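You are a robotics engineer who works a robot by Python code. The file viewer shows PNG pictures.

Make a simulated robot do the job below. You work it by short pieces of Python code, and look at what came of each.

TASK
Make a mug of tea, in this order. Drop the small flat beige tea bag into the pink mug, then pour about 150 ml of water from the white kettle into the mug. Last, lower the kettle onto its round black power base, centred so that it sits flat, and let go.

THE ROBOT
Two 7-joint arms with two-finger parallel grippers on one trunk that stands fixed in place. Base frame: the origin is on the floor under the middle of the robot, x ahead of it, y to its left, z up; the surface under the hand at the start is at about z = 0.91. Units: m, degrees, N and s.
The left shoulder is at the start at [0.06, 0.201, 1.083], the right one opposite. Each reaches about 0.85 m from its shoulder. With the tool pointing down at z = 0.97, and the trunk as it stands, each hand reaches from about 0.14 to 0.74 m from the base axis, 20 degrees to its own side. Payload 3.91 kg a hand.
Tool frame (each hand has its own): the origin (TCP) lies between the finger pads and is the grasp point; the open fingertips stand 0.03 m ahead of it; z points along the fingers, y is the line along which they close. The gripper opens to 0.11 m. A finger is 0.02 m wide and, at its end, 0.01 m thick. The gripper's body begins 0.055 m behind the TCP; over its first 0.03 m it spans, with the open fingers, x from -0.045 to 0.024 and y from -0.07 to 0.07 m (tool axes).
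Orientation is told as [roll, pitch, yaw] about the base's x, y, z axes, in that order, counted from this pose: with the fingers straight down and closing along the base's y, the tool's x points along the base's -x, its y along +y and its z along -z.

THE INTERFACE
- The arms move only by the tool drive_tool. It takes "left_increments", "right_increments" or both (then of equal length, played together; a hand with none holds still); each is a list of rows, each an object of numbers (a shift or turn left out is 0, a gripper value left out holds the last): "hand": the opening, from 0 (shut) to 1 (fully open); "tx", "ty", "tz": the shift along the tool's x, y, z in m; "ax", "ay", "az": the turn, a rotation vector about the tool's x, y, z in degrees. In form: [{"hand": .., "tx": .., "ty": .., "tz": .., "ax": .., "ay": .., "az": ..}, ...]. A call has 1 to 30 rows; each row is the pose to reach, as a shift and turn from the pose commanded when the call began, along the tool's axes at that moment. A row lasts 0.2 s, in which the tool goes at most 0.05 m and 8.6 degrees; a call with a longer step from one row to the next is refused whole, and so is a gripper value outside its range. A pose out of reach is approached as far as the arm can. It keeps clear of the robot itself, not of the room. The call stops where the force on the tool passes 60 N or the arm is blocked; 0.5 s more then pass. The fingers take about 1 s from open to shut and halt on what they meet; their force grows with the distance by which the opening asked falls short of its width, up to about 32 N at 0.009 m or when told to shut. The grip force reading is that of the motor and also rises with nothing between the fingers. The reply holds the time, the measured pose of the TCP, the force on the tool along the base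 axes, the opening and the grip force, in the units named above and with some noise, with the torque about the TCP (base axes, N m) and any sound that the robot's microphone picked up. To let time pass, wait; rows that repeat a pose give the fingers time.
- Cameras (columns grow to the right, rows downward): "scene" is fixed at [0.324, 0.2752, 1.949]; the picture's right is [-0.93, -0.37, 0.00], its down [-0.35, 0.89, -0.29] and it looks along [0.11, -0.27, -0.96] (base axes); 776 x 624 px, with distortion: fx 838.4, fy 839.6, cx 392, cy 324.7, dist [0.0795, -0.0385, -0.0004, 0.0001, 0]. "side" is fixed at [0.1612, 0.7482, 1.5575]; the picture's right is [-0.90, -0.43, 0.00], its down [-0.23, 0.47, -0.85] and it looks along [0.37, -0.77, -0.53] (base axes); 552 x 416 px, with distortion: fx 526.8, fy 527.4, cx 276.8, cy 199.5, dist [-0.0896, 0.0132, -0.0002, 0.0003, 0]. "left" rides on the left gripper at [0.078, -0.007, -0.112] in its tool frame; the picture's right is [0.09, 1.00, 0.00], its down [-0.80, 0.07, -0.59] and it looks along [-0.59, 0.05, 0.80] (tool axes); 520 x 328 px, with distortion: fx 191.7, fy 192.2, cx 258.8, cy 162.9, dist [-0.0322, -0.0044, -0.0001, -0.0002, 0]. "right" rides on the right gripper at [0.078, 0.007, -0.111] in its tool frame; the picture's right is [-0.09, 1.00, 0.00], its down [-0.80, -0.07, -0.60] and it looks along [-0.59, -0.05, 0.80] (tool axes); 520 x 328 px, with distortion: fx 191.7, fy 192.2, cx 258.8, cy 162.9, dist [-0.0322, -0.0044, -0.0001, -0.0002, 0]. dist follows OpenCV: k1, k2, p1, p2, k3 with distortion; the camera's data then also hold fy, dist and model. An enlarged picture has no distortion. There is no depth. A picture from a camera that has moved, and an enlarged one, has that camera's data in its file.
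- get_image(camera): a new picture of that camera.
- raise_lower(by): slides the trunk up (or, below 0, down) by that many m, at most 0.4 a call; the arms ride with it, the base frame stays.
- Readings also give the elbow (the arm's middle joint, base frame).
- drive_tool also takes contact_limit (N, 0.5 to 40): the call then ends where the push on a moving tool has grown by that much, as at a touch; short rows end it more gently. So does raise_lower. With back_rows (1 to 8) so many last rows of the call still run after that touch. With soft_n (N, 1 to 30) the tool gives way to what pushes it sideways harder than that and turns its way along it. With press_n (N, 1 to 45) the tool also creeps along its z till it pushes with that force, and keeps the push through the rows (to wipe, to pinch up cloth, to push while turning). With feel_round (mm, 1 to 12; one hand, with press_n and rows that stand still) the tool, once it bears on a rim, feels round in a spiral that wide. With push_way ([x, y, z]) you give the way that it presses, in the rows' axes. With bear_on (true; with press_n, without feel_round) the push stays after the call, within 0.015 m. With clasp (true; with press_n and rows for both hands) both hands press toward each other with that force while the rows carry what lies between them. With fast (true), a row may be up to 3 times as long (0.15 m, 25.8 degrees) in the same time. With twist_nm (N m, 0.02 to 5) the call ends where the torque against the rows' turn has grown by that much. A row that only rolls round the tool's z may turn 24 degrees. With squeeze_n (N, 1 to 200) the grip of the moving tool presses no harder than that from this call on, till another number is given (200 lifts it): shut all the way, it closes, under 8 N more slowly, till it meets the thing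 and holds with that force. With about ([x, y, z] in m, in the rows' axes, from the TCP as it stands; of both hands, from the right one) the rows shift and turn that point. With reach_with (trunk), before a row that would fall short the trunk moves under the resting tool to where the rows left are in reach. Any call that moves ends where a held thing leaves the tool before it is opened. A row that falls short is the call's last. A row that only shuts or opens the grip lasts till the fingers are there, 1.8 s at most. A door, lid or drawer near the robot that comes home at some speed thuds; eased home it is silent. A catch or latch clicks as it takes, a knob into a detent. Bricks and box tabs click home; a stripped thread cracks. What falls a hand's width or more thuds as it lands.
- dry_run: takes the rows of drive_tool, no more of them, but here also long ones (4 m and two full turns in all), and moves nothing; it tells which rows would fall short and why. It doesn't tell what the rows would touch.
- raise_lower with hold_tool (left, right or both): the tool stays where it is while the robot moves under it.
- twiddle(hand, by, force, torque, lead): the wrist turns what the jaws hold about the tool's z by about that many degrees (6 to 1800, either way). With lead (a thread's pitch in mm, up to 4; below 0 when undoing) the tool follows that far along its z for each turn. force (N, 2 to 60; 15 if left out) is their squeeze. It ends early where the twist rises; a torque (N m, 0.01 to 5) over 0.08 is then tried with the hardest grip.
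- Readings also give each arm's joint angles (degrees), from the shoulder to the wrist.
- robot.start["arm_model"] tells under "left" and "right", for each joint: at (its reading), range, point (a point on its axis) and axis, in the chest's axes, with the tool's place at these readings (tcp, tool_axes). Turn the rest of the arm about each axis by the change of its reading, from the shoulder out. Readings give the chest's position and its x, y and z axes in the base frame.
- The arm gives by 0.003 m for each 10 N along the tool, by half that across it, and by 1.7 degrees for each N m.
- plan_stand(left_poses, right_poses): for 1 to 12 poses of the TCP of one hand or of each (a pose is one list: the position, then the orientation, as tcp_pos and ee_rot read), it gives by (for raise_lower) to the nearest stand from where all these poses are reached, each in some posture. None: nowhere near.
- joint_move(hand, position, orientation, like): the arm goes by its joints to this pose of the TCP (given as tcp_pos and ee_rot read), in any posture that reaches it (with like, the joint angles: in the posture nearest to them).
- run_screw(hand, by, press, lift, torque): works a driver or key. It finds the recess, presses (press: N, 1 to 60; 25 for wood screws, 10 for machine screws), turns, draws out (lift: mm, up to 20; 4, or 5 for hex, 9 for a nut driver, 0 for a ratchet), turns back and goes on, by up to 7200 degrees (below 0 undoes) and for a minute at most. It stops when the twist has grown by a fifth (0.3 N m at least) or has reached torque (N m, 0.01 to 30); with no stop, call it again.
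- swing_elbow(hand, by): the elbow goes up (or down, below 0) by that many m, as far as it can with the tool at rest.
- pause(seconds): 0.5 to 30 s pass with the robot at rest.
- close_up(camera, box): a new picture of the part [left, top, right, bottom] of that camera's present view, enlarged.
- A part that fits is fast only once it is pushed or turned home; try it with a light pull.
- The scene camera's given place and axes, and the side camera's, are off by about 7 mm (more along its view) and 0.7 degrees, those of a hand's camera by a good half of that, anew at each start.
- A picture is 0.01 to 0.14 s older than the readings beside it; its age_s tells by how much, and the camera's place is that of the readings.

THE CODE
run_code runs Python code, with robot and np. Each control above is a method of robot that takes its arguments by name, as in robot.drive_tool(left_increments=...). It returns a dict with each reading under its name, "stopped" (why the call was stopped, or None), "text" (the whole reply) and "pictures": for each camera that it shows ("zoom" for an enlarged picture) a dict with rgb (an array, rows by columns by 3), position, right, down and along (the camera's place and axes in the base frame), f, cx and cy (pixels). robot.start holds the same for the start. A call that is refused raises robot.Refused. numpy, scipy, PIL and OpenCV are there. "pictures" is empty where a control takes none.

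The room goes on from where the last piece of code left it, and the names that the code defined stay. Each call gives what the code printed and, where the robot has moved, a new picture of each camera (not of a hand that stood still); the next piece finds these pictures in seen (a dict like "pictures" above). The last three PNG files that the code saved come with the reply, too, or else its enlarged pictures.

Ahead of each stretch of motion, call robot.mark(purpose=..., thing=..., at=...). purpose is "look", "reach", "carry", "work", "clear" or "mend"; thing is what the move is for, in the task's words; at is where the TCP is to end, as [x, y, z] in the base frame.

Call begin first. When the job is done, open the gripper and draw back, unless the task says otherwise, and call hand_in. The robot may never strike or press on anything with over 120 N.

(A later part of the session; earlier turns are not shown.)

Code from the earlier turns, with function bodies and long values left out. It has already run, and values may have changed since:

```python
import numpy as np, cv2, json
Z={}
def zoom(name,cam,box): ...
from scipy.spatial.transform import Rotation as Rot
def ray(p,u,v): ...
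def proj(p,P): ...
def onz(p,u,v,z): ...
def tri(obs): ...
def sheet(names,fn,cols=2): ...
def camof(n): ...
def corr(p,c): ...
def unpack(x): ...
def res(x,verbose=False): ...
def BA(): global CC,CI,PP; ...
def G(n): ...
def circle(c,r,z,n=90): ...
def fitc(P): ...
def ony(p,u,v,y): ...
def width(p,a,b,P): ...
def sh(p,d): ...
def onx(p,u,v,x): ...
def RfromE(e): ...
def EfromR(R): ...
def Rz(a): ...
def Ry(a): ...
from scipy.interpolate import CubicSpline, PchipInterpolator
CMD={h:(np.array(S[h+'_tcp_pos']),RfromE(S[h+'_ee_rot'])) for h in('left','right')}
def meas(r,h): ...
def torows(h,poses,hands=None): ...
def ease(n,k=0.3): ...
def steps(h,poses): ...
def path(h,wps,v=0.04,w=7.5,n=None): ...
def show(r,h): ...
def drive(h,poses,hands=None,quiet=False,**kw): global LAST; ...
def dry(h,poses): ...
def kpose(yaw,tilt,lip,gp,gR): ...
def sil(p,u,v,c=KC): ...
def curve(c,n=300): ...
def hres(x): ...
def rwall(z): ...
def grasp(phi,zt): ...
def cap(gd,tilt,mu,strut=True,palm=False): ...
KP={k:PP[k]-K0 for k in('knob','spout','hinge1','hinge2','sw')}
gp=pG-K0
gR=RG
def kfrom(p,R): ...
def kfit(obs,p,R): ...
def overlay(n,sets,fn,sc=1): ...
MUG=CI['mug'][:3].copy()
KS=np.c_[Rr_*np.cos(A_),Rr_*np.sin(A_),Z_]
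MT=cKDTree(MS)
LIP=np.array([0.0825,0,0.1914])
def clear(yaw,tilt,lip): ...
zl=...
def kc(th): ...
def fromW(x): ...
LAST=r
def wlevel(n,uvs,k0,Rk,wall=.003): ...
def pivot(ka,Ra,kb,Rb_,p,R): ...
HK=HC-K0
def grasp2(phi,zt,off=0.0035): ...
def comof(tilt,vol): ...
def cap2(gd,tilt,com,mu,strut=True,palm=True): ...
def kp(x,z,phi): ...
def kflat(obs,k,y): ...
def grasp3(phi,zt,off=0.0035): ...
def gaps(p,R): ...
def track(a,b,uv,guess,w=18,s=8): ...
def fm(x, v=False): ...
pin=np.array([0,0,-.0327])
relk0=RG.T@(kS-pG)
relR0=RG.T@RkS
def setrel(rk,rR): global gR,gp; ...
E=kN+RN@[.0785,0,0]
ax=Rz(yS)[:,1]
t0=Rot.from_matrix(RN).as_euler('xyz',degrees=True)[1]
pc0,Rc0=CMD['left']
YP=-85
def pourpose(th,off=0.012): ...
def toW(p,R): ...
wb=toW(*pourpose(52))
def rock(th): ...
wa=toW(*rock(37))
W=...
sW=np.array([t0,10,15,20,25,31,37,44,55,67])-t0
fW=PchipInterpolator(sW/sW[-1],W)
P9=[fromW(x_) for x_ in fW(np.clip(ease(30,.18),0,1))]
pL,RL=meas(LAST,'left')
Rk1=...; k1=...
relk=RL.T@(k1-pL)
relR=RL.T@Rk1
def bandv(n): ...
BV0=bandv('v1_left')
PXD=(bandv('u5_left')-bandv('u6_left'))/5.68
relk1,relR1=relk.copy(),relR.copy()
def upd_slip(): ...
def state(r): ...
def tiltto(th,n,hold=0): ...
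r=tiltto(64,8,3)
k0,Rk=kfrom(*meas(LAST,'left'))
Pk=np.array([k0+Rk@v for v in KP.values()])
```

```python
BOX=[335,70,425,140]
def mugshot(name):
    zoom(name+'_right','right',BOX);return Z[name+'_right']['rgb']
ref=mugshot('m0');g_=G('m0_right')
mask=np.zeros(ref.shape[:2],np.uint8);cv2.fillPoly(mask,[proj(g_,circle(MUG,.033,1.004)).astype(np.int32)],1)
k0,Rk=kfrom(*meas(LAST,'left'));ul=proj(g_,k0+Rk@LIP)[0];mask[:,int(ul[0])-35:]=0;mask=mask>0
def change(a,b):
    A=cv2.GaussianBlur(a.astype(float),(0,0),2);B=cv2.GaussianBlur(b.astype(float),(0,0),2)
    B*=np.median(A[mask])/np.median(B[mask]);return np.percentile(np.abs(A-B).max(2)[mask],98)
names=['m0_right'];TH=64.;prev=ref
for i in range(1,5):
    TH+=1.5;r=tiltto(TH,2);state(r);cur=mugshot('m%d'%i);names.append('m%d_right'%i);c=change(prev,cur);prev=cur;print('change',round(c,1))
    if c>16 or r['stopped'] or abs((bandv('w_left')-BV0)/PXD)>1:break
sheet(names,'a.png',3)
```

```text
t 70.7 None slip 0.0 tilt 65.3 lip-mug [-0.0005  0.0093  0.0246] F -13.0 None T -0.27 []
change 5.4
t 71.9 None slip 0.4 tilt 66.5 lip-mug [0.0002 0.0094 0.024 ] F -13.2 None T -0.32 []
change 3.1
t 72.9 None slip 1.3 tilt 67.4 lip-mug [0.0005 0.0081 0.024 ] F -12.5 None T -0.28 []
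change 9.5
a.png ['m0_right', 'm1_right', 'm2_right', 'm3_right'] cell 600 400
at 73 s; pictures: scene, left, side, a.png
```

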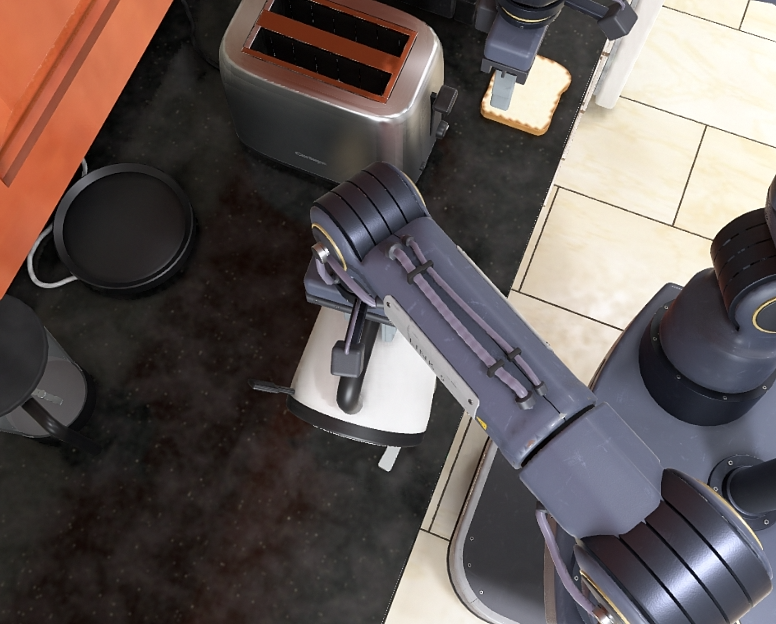

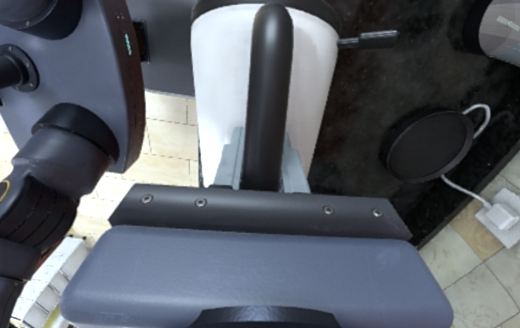

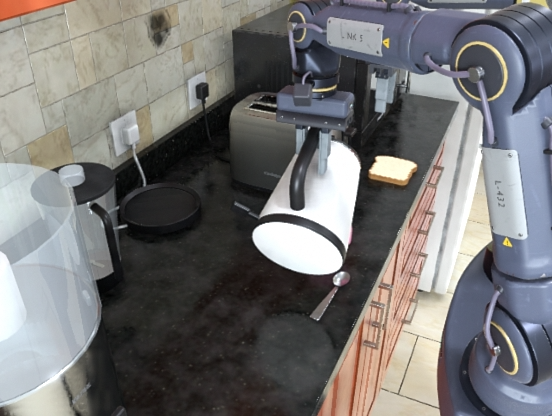

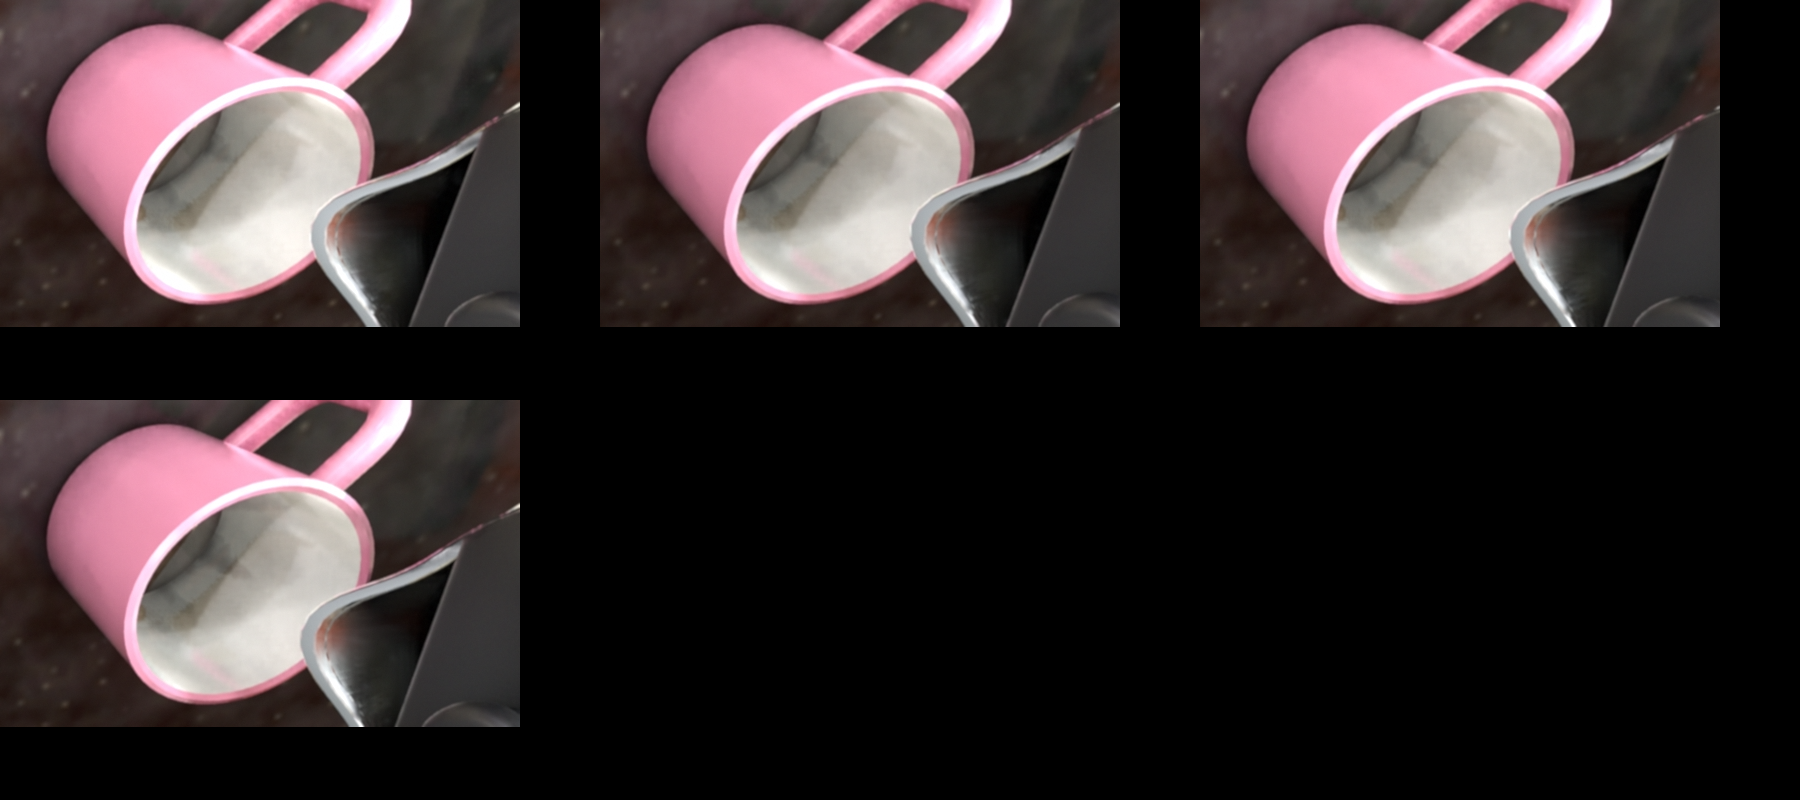

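```python
def hgaps(rk,rR):
    Ht=HK@rR.T+rk;g1=np.hypot(np.maximum(Ht[:,2]+.055,0),np.maximum(abs(Ht[:,0])-.023,0)).min()-.012
    g2=np.hypot(np.maximum(Ht[:,2]+.0595,0),np.maximum(-.045-Ht[:,0],0)).min()-.012
    j=[np.abs(Ht[:200,0]-x_).argmin() for x_ in(-.01,.01)];return round(g1,4),round(g2,4),Ht[j][:,2]
print(hgaps(relk0,relR0),hgaps(relk1,relR1))
pin2=np.array([-.01,0,hgaps(relk1,relR1)[2][0]])
for a in(0,4,8,12,16,20,24):
    A=Ry(-a);print(a,hgaps(A@(relk1-pin)+pin,A@relR1),hgaps(A@(relk1-pin2)+pin2,A@relR1))
def ppose(th,a,yw):
    A=Ry(-a);rk=A@(relk1-pin2)+pin2;rR=A@relR1
    return kpose(yw,th,[*(MUG[:2]-.012*Rz(yw)[:2,0]),float(zl(th))],-rR.T@rk,rR.T)
for yw in(-85,-92,-100):
    for am in(12,22):
        L=[ppose(67.5,am*s_,-85+(yw+85)*s_) for s_ in(.33,.67,1)]+[ppose(t,am,yw) for t in(71,74,77,80,83,86)]
        print(yw,am,end=' ');dry('left',L)
print(LAST['left_joint angles'])
```

```text
(np.float64(0.0003), np.float64(0.0048), array([-0.038 , -0.0271])) (np.float64(0.0067), np.float64(0.0112), array([-0.0327, -0.0251]))
0 (np.float64(0.0067), np.float64(0.0112), array([-0.0327, -0.0251])) (np.float64(0.0067), np.float64(0.0112), array([-0.0327, -0.0251]))
4 (np.float64(0.0051), np.float64(0.0095), array([-0.0333, -0.0241])) (np.float64(0.0058), np.float64(0.0102), array([-0.0326, -0.0234]))
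8 (np.float64(0.0034), np.float64(0.0078), array([-0.034 , -0.0231])) (np.float64(0.0048), np.float64(0.0092), array([-0.0326, -0.0217]))
12 (np.float64(0.0017), np.float64(0.0061), array([-0.0351, -0.022 ])) (np.float64(0.0038), np.float64(0.0081), array([-0.0326, -0.0199]))
16 (np.float64(-0.0001), np.float64(0.0042), array([-0.0358, -0.0209])) (np.float64(0.0027), np.float64(0.007), array([-0.0326, -0.0177]))
20 (np.float64(-0.0019), np.float64(0.0024), array([-0.0365, -0.0192])) (np.float64(0.0016), np.float64(0.0058), array([-0.0326, -0.0153]))
24 (np.float64(-0.0037), np.float64(0.0005), array([-0.0376, -0.018 ])) (np.float64(0.0005), np.float64(0.0046), array([-0.0326, -0.0129]))
-85 12 every row is in reach
-85 22 every row is in reach
-92 12 every row is in reach
-92 22 every row is in reach
-100 12 every row is in reach
-100 22 every row is in reach
[-48.0, 29.1, -20.3, 77.7, -9.4, 86.7, -54.7]
at 74 s; pictures: scene, side
```

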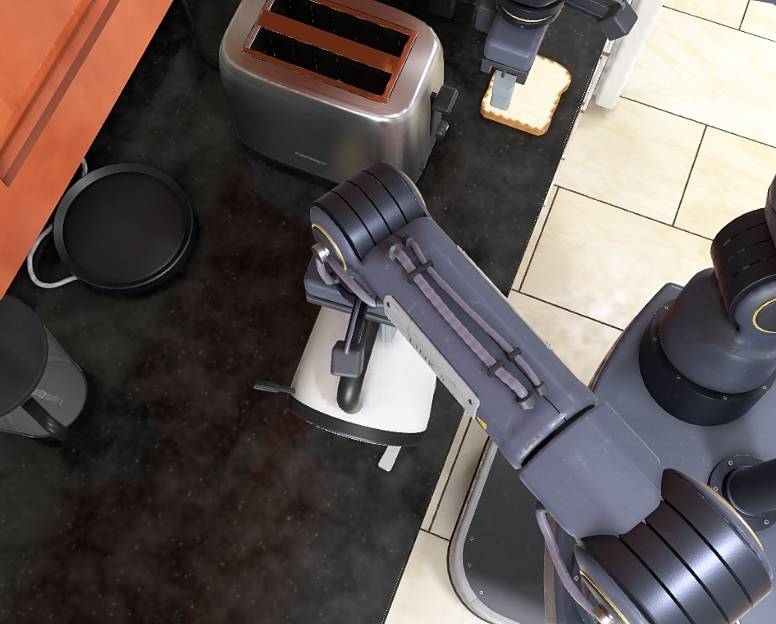

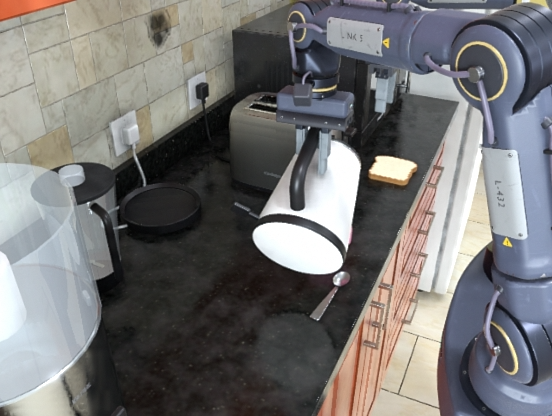

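```python
from scipy.optimize import brentq
gl_=G('v1_left');camT=dict(gl_);camT['position']=RL.T@(gl_['position']-pL)
for k_ in('right','down','along'):camT[k_]=RL.T@gl_[k_]
def bandmodel(rk,rR,zb):
    a=np.radians(np.linspace(180,240,40));uv=proj(camT,np.c_[.0787*np.cos(a),.0787*np.sin(a),np.full(40,zb)]@rR.T+rk);o=np.argsort(uv[:,0]);return np.interp(134.5,uv[o,0],uv[o,1])
ZB=brentq(lambda z:bandmodel(relk1,relR1,z)-BV0,0,.04);print(ZB,bandmodel(relk0,relR0,ZB),bandv('u5_left'))
def rel(a):
    A=Ry(-a);return A@(relk1-pin2)+pin2,A@relR1
def upd_slip():
    global SL
    zoom('w_left','left',[170,0,400,145])
    im=cv2.cvtColor(Z['w_left']['rgb'],cv2.COLOR_RGB2GRAY).astype(float);c=im[:,125:145].mean(1);w=c[235:265].mean();v=250
    while v>0 and c[v]>.5*w:v-=1
    bv=v+(.5*w-c[v])/(c[v+1]-c[v]);SL=brentq(lambda a:bandmodel(*rel(a),ZB)-bv,-10,50);setrel(*rel(SL));return SL
def goto(th,a,n,hold=0):
    p1,R1=ppose(th,a,YP);p0,Q0=CMD['left'];rv=Rot.from_matrix(Q0.T@R1).as_rotvec()
    P=[(p0+(p1-p0)*s_,Q0@Rot.from_rotvec(rv*s_).as_matrix()) for s_ in np.arange(1,n+1)/n]
    return drive('left',P+[P[-1]]*hold,quiet=True)
upd_slip();TOOL=toW(*CMD['left'])[4]+SL;fr=.8;print(SL,TOOL)
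prev=mugshot('m4');names=['m4_right'];mask[:,262:]=False
for i in range(5,10):
    dl=3 if fr>.55 else 1.5;a0=SL;TOOL+=dl;ap=a0+fr*dl
    r=goto(TOOL-ap,ap,2);state(r);fr=float(np.clip((SL-a0)/dl,0,1))
    cur=mugshot('m%d'%i);names.append('m%d_right'%i);c=change(prev,cur);prev=cur;print('fr %.2f change %.1f'%(fr,c))
    if c>16 or r['stopped']:break
sheet(names,'a.png',3)
zoom('v4_right','right',[325,55,485,175]);k0,Rk=kfrom(*meas(LAST,'left'));Pk=np.array([k0+Rk@v for v in KP.values()]);overlay('v4_right',[(Pk,(0,255,0))],'b.png',2);overlay('w_left',[(Pk,(0,255,0))],'c.png')
```

```text
0.01730919201740413 62.269033495922386 64.15234950859951
2.0363845309003077 68.90336039767696
t 75.1 None slip 3.7 tilt 68.3 lip-mug [-0.0014  0.0144  0.0209] F -13.4 None T -0.27 []
fr 0.54 change 14.9
t 76.2 None slip 5.5 tilt 67.9 lip-mug [0.0011 0.0085 0.0231] F -13.1 None T -0.24 []
fr 1.00 change 14.5
t 77.4 None slip 7.7 tilt 69.0 lip-mug [0.0002 0.0152 0.0201] F -12.5 None T -0.28 []
fr 0.72 change 11.4
t 78.5 None slip 8.9 tilt 70.4 lip-mug [-0.0006  0.0132  0.0192] F -12.8 None T -0.26 []
fr 0.42 change 5.1
t 79.6 None slip 9.5 tilt 71.6 lip-mug [-0.0004  0.0114  0.0194] F -12.8 None T -0.29 []
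fr 0.42 change 7.9
a.png ['m4_right', 'm5_right', 'm6_right', 'm7_right', 'm8_right', 'm9_right'] cell 600 400
at 80 s; pictures: scene, left, side, a.png, b.png, c.png
```

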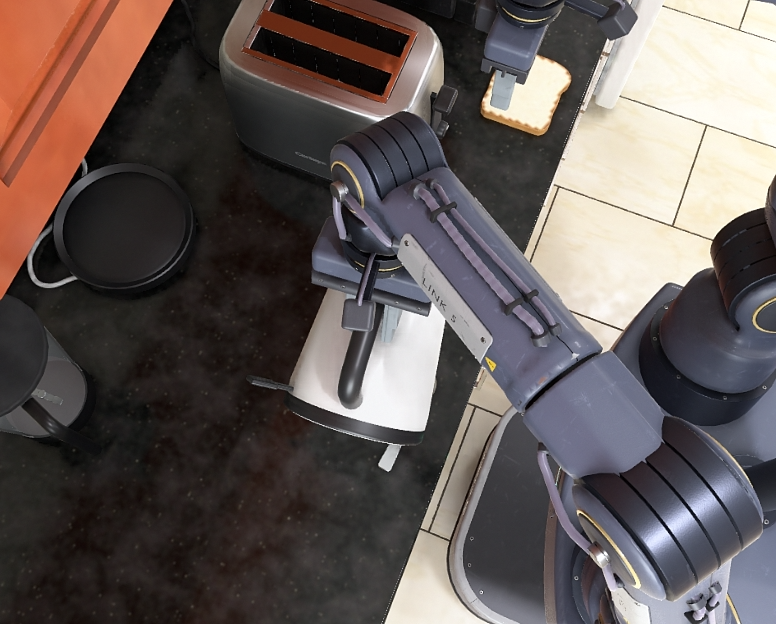

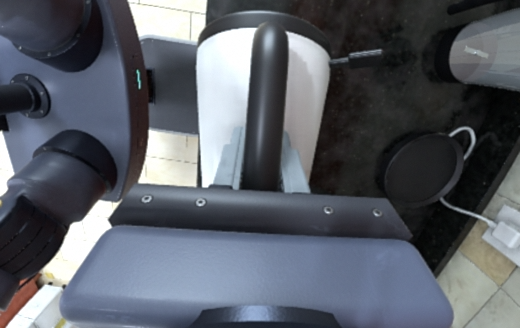

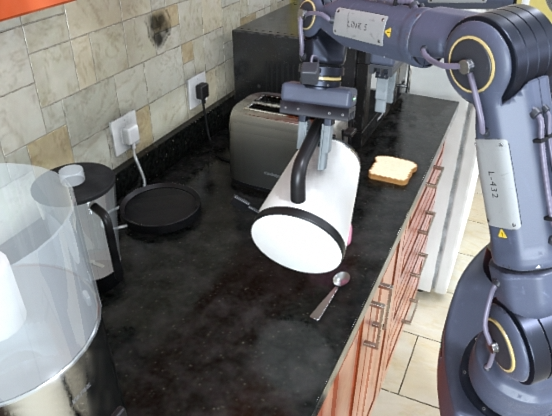

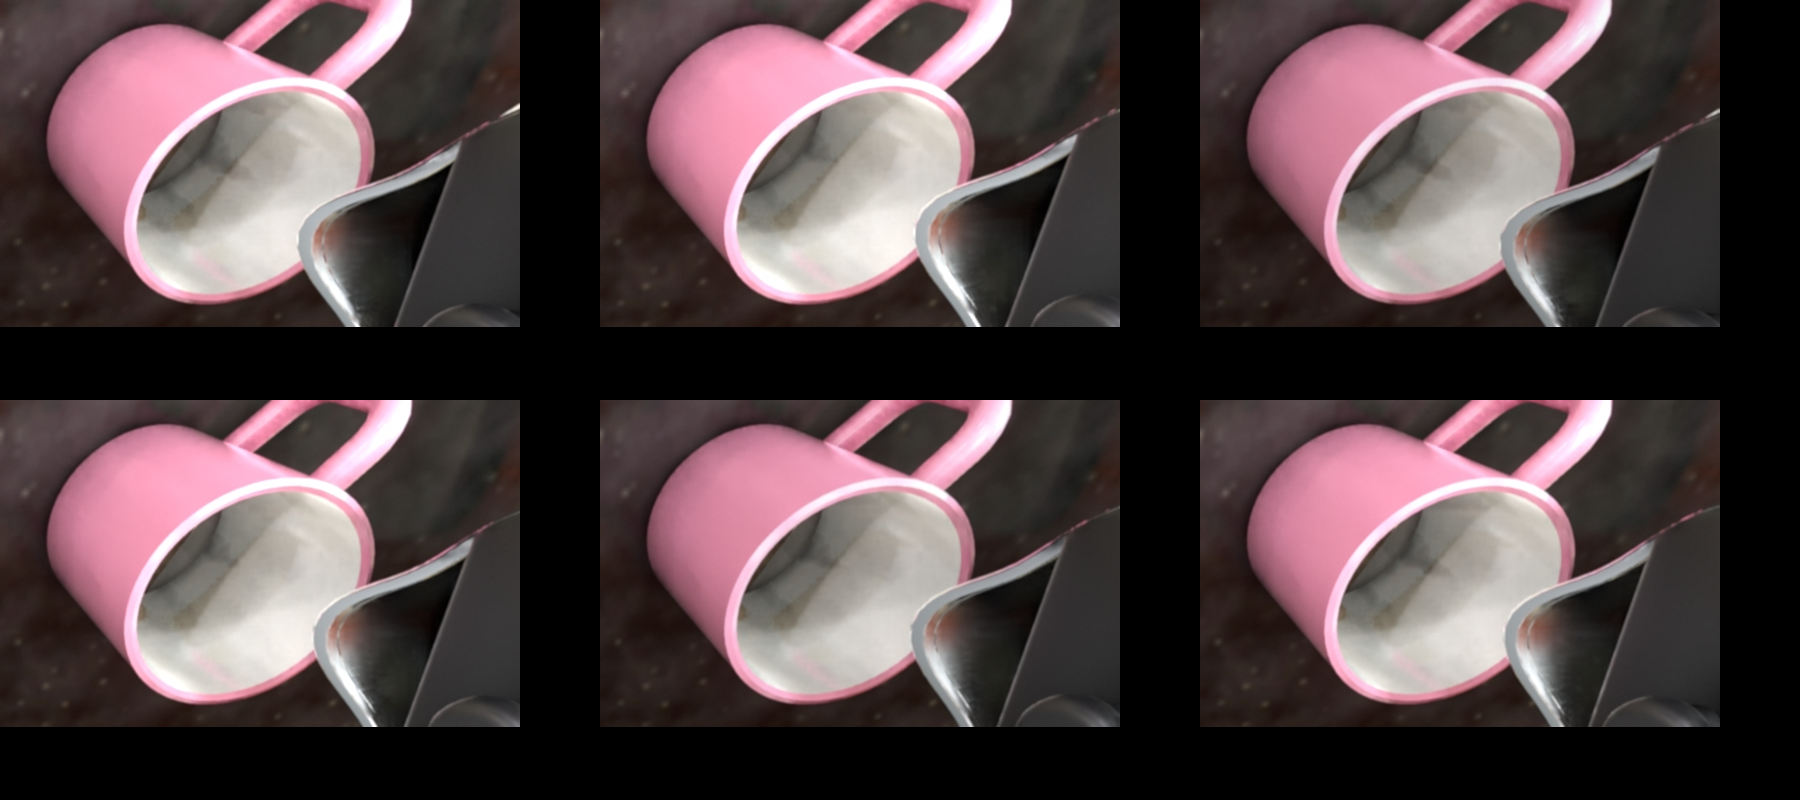

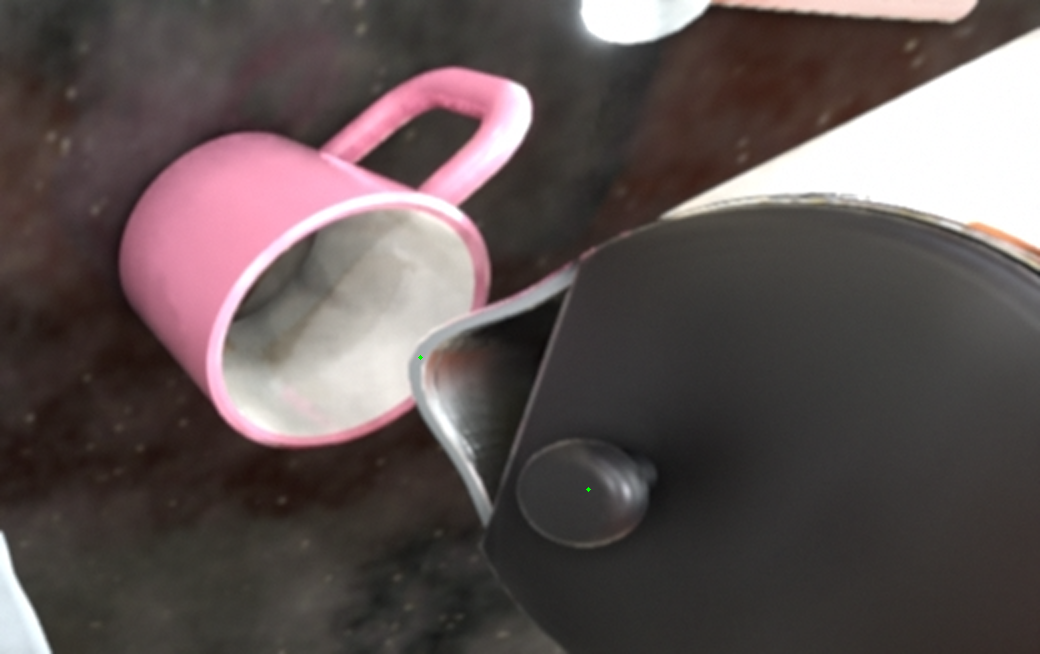

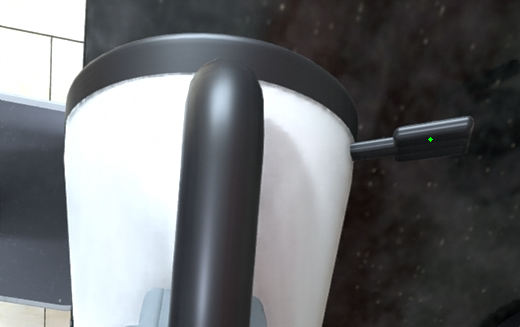

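```python
def ppose(th,a,yw):
    rk,rR=rel(a);return kpose(yw,th,[*(MUG[:2]-.010*Rz(yw)[:2,0]),float(zl(th))+.002],-rR.T@rk,rR.T)
NI=10
def creep(n,thr=22):
    global TOOL,fr,NI,names
    upd_slip();prev=mugshot('m%d'%NI);names=['m%d_right'%NI];NI+=1
    for i in range(n):
        dl=min(3,1.3/max(1-fr,.05));a0=SL;TOOL+=dl;ap=a0+fr*dl
        r=goto(TOOL-ap,ap,2);state(r);fr=.5*fr+.5*float(np.clip((SL-a0)/dl,0,1))
        cur=mugshot('m%d'%NI);names.append('m%d_right'%NI);NI+=1;c=change(prev,cur);prev=cur;print('fr %.2f change %.1f'%(fr,c))
        if c>thr or r['stopped']:break
    sheet(names,'a.png',3)
fr=.5;creep(5)
zoom('v4_right','right',[325,55,485,175]);k0,Rk=kfrom(*meas(LAST,'left'));Pk=np.array([k0+Rk@v for v in KP.values()]);overlay('v4_right',[(Pk,(0,255,0))],'b.png',2);overlay('w_left',[(Pk,(0,255,0))],'c.png')
```

```text
t 81.2 None slip 11.2 tilt 72.3 lip-mug [-0.0012  0.0081  0.0218] F -12.9 None T -0.33 []
fr 0.53 change 10.2
t 82.4 None slip 14.4 tilt 71.9 lip-mug [-0.0009  0.0036  0.0242] F -12.6 None T -0.3 []
fr 0.76 change 6.8
t 83.4 None slip 16.3 tilt 72.9 lip-mug [0.0003 0.0108 0.0219] F -14.0 None T -0.26 []
fr 0.70 change 8.9
t 84.6 None slip 20.3 tilt 71.9 lip-mug [-0.0003  0.0021  0.0248] F -13.1 None T -0.39 []
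fr 0.85 change 9.7
t 85.6 None slip 20.3 tilt 75.1 lip-mug [-0.0012  0.0161  0.0174] F -12.6 None T -0.31 []
fr 0.43 change 15.0
a.png ['m10_right', 'm11_right', 'm12_right', 'm13_right', 'm14_right', 'm15_right'] cell 600 400
at 87 s; pictures: scene, left, side, a.png, b.png, c.png
```

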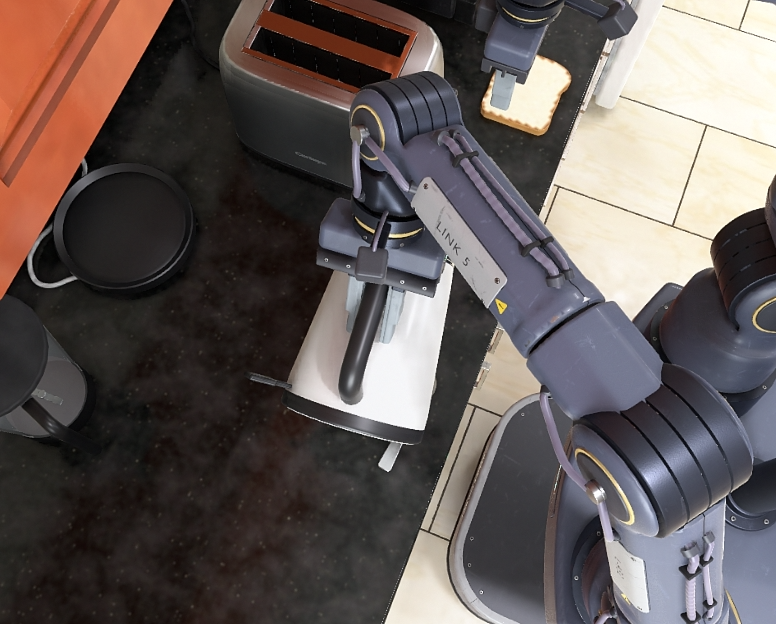

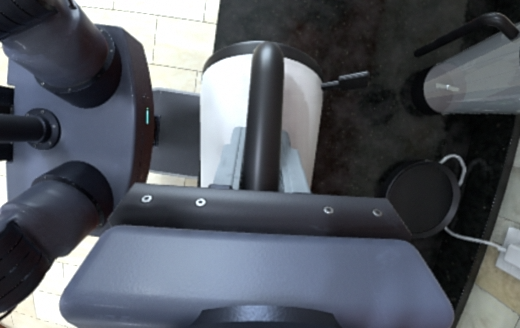

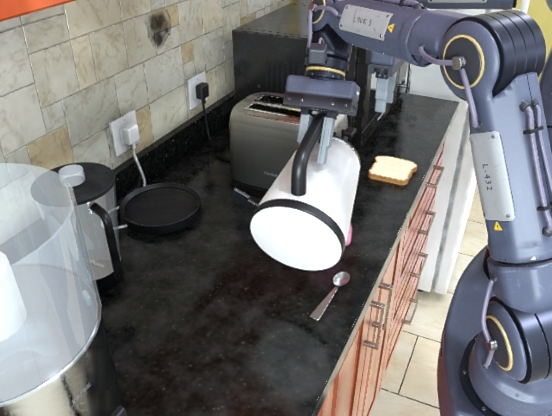

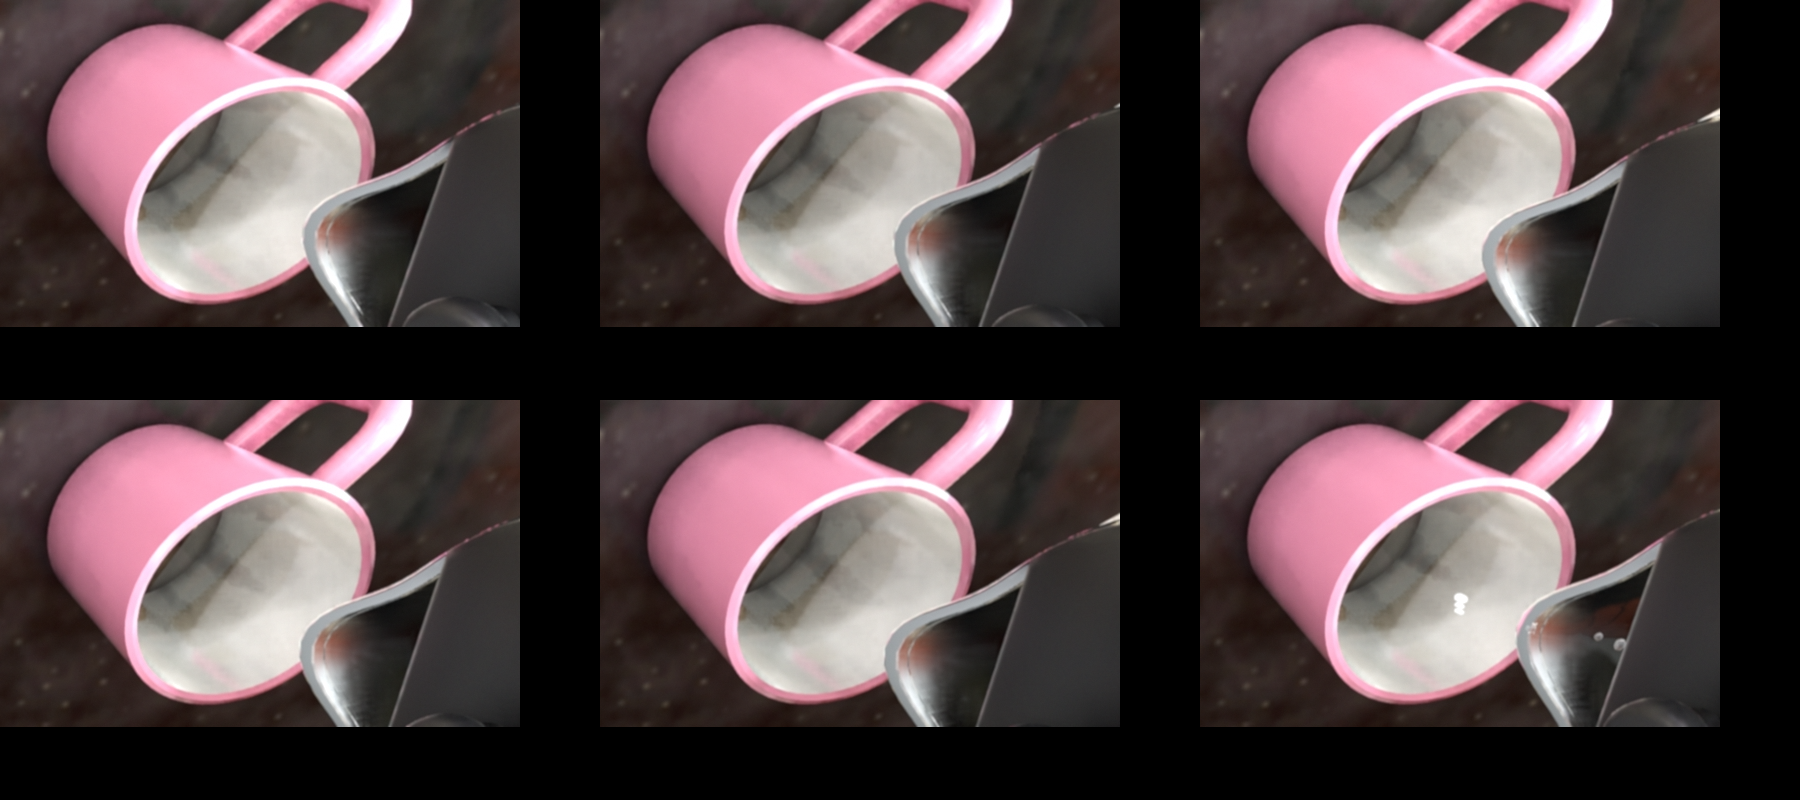

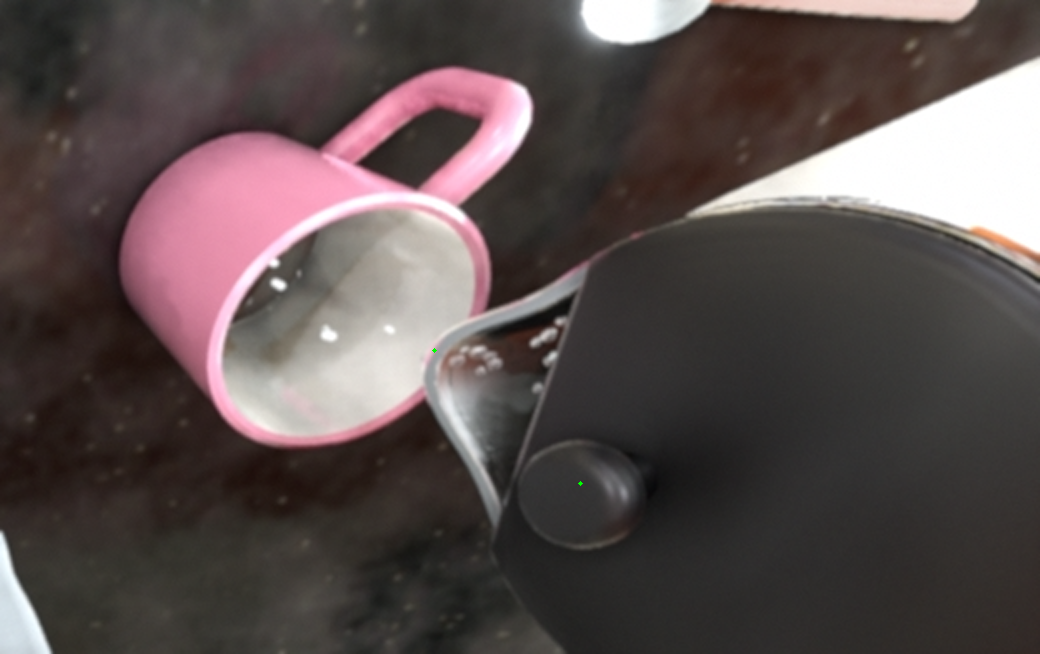

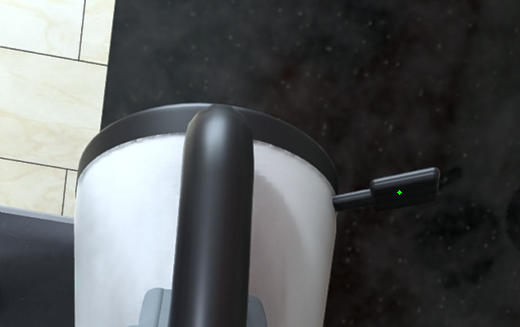

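```python
r=goto(76.5,SL,3,7);state(r)
mugshot('n1');zoom('n1b_right','right',[300,30,500,170])
sheet(['n1_right','n1b_right'],'a.png')
```

```text
t 92.3 None slip 20.3 tilt 76.3 lip-mug [-0.0011  0.007   0.0206] F -13.1 [0.0, 0.01, -12.63] T -0.34 []
a.png ['n1_right', 'n1b_right'] cell 600 400
at 93 s; pictures: scene, left, side, a.png
```

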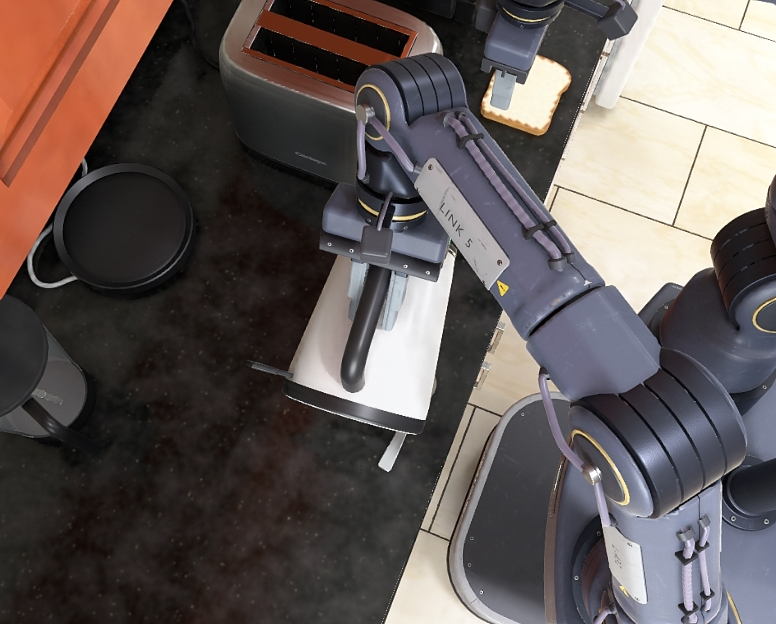

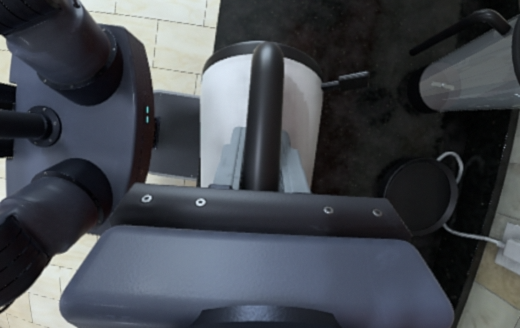

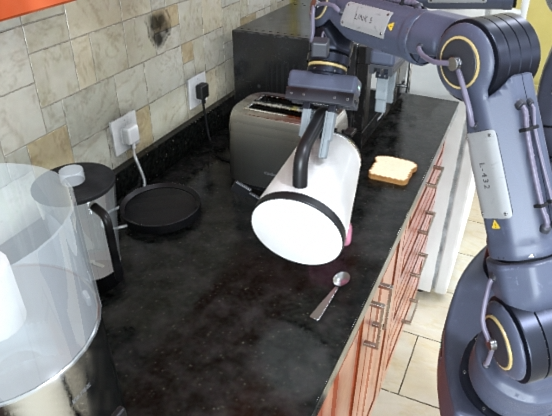

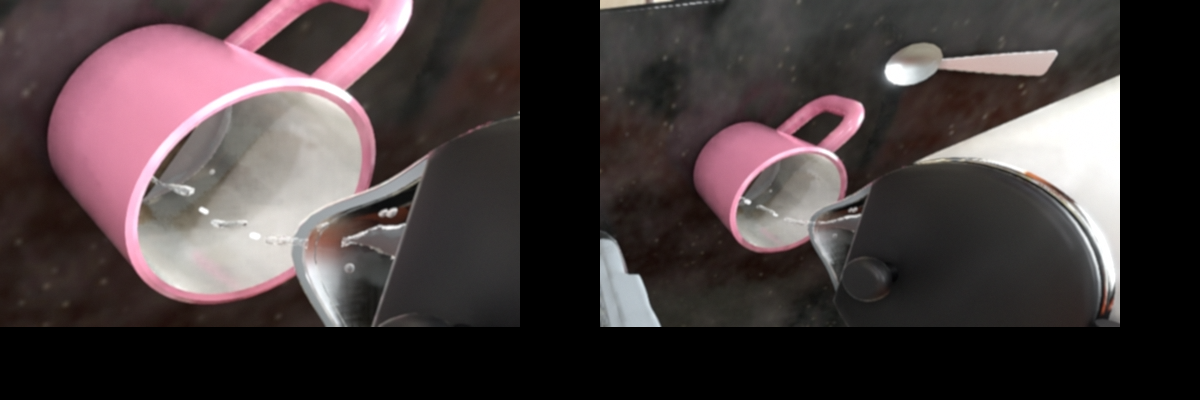

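```python
def rin(z): return 0.0345+(z-.916)/.088*.0013
def mlevel(n,uvs):
    o_=[]
    for u,v in uvs:
        o,d=ray(G(n),u,v);zs=np.linspace(1.004,.89,2000);X=o+((zs-o[2])/d[2])[:,None]*d
        e=np.linalg.norm(X[:,:2]-MUG[:2],axis=1)-rin(zs);ok=np.where((e[:-1]<0)&(e[1:]>=0))[0]
        if len(ok):o_.append(zs[ok[0]])
    return np.array(o_)
print('floor right',mlevel('m4_right',[(219,118),(210,145),(180,178),(158,191)]),'floor scene',mlevel('m_scene',[(480,330),(555,307),(620,330)]))
print('water',mlevel('n1_right',[(231,115),(222,150),(196,180)]))
print('outer',[np.round(sil(G('e_side'),u,v,MUG[:2]),4) for u,v in[(156,160),(155,260),(155,360),(398,165),(389,260)]])
ZF=.916
def vol(z): return np.pi*rin((z+ZF)/2)**2*(z-ZF)*1e6
LV={v:brentq(lambda z:vol(z)-v,.9,1.01) for v in(50,100,150,200)};print(LV)
def lvlpic(n,fn):
    a=np.radians(np.linspace(-5,115,14));
    overlay(n,[(np.c_[MUG[0]+rin(z)*np.cos(a),MUG[1]+rin(z)*np.sin(a),np.full(14,z)],(255,0,0) if v==150 else (0,0,255)) for v,z in LV.items()]+[(circle(MUG,.0358,1.004,30),(0,160,0))],fn,2)
lvlpic('n1_right','a.png')
```

```text
floor right [0.9127 0.9151 0.9152 0.9149] floor scene [0.914  0.9145 0.9145]
water [0.9204 0.9239 0.9238]
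outer [array([0.0403, 0.9959]), array([0.0393, 0.9558]), array([0.0379, 0.914 ]), array([0.0395, 0.9999]), array([0.0393, 0.9621])]
{50: 0.9292957530318421, 100: 0.9424428595460094, 150: 0.9554456017725198, 200: 0.9683080641798683}
at 93 s; pictures: a.png
```

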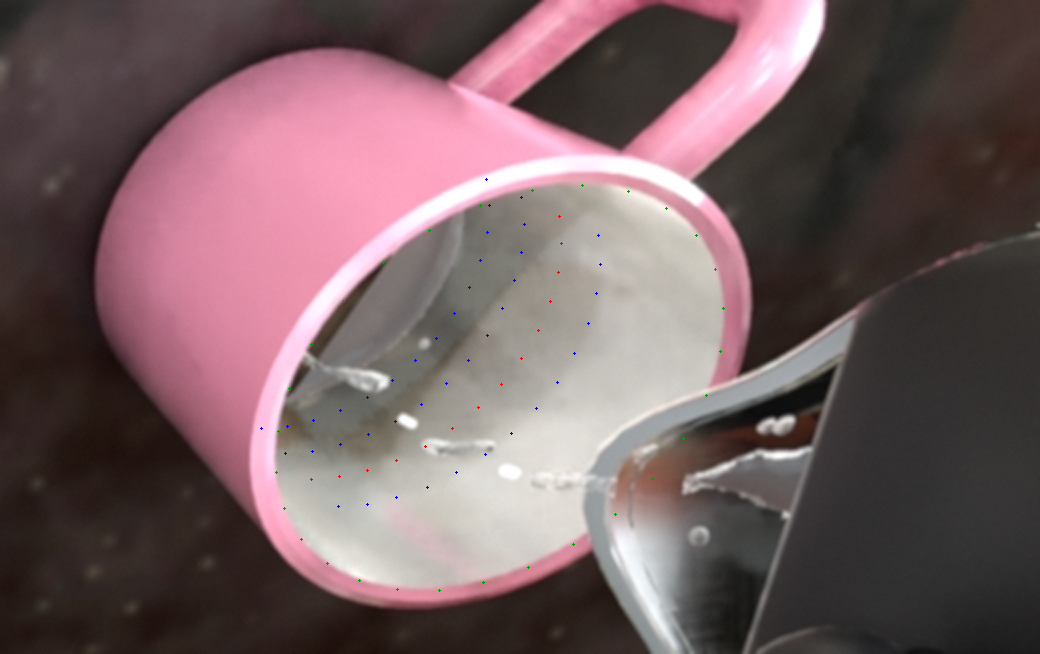

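```python
r=goto(78.5,SL,6,7);mugshot('n2');state(r)
def rin(z): return 0.0338+(z-.9165)/.0875*.002
ZF=.9165;LV={v:brentq(lambda z:vol(z)-v,.9,1.01) for v in(50,100,150,200)};print(LV,r['left_joint angles'])
lvlpic('n2_right','a.png')
```

```text
t 99.1 None slip 20.4 tilt 78.3 lip-mug [-0.001   0.0089  0.0192] F -12.5 [0.03, -0.13, -12.41] T -0.35 []
{50: 0.9303020196501497, 100: 0.9438539508048546, 150: 0.9571673388918995, 200: 0.9702528840873671} [-55.1, 45.6, -23.0, 60.3, -24.7, 110.3, -53.1]
at 100 s; pictures: scene, left, side, a.png
```

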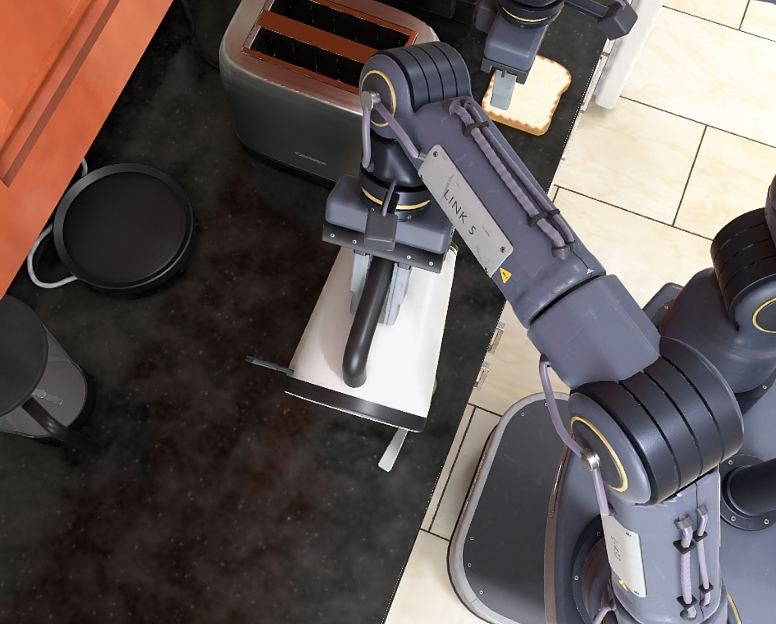

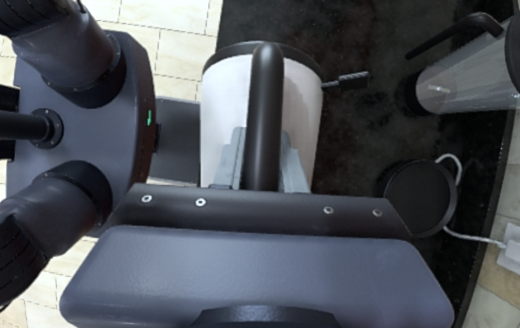

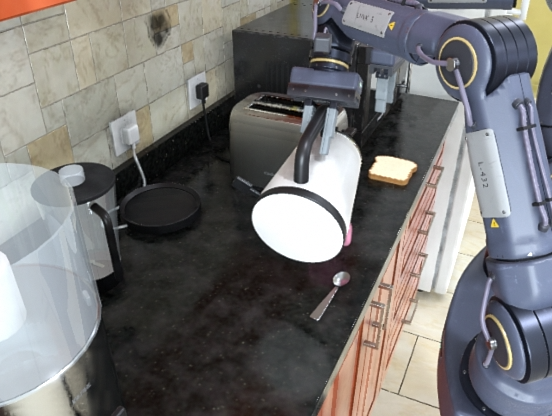

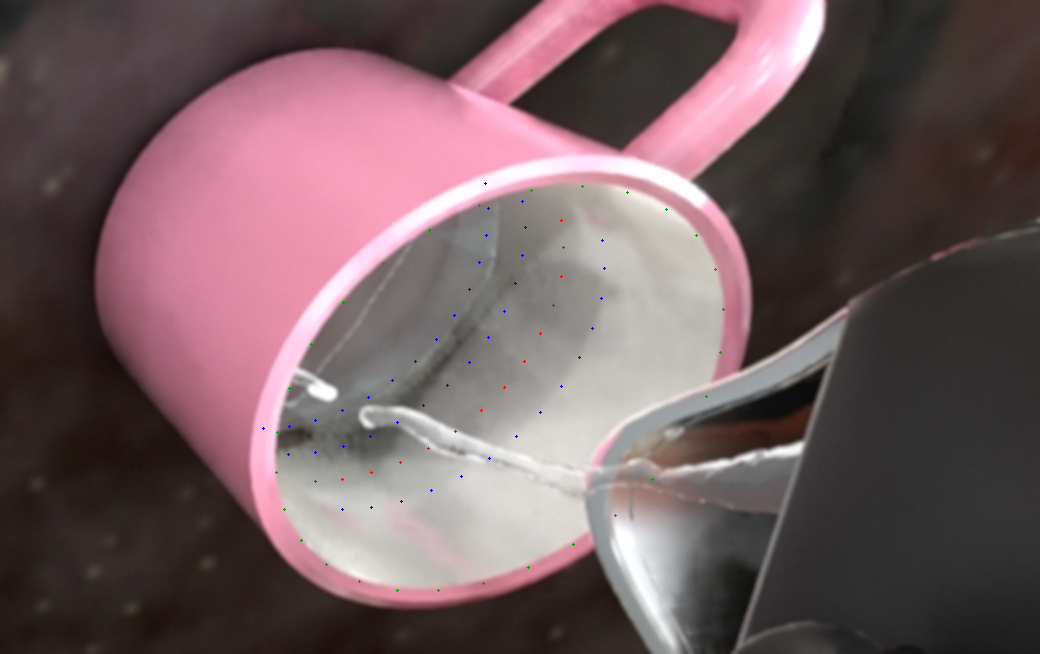

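```python
YP=-87
r=goto(80.3,SL,6,7);mugshot('n3');state(r);print(r['left_joint angles'])
lvlpic('n3_right','a.png')
```

```text
t 105.8 None slip 20.5 tilt 80.2 lip-mug [-0.0001  0.009   0.0197] F -12.1 [-0.16, -0.01, -11.98] T -0.37 []
[-55.3, 47.5, -22.8, 57.9, -26.3, 111.7, -55.1]
at 106 s; pictures: scene, left, side, a.png
```

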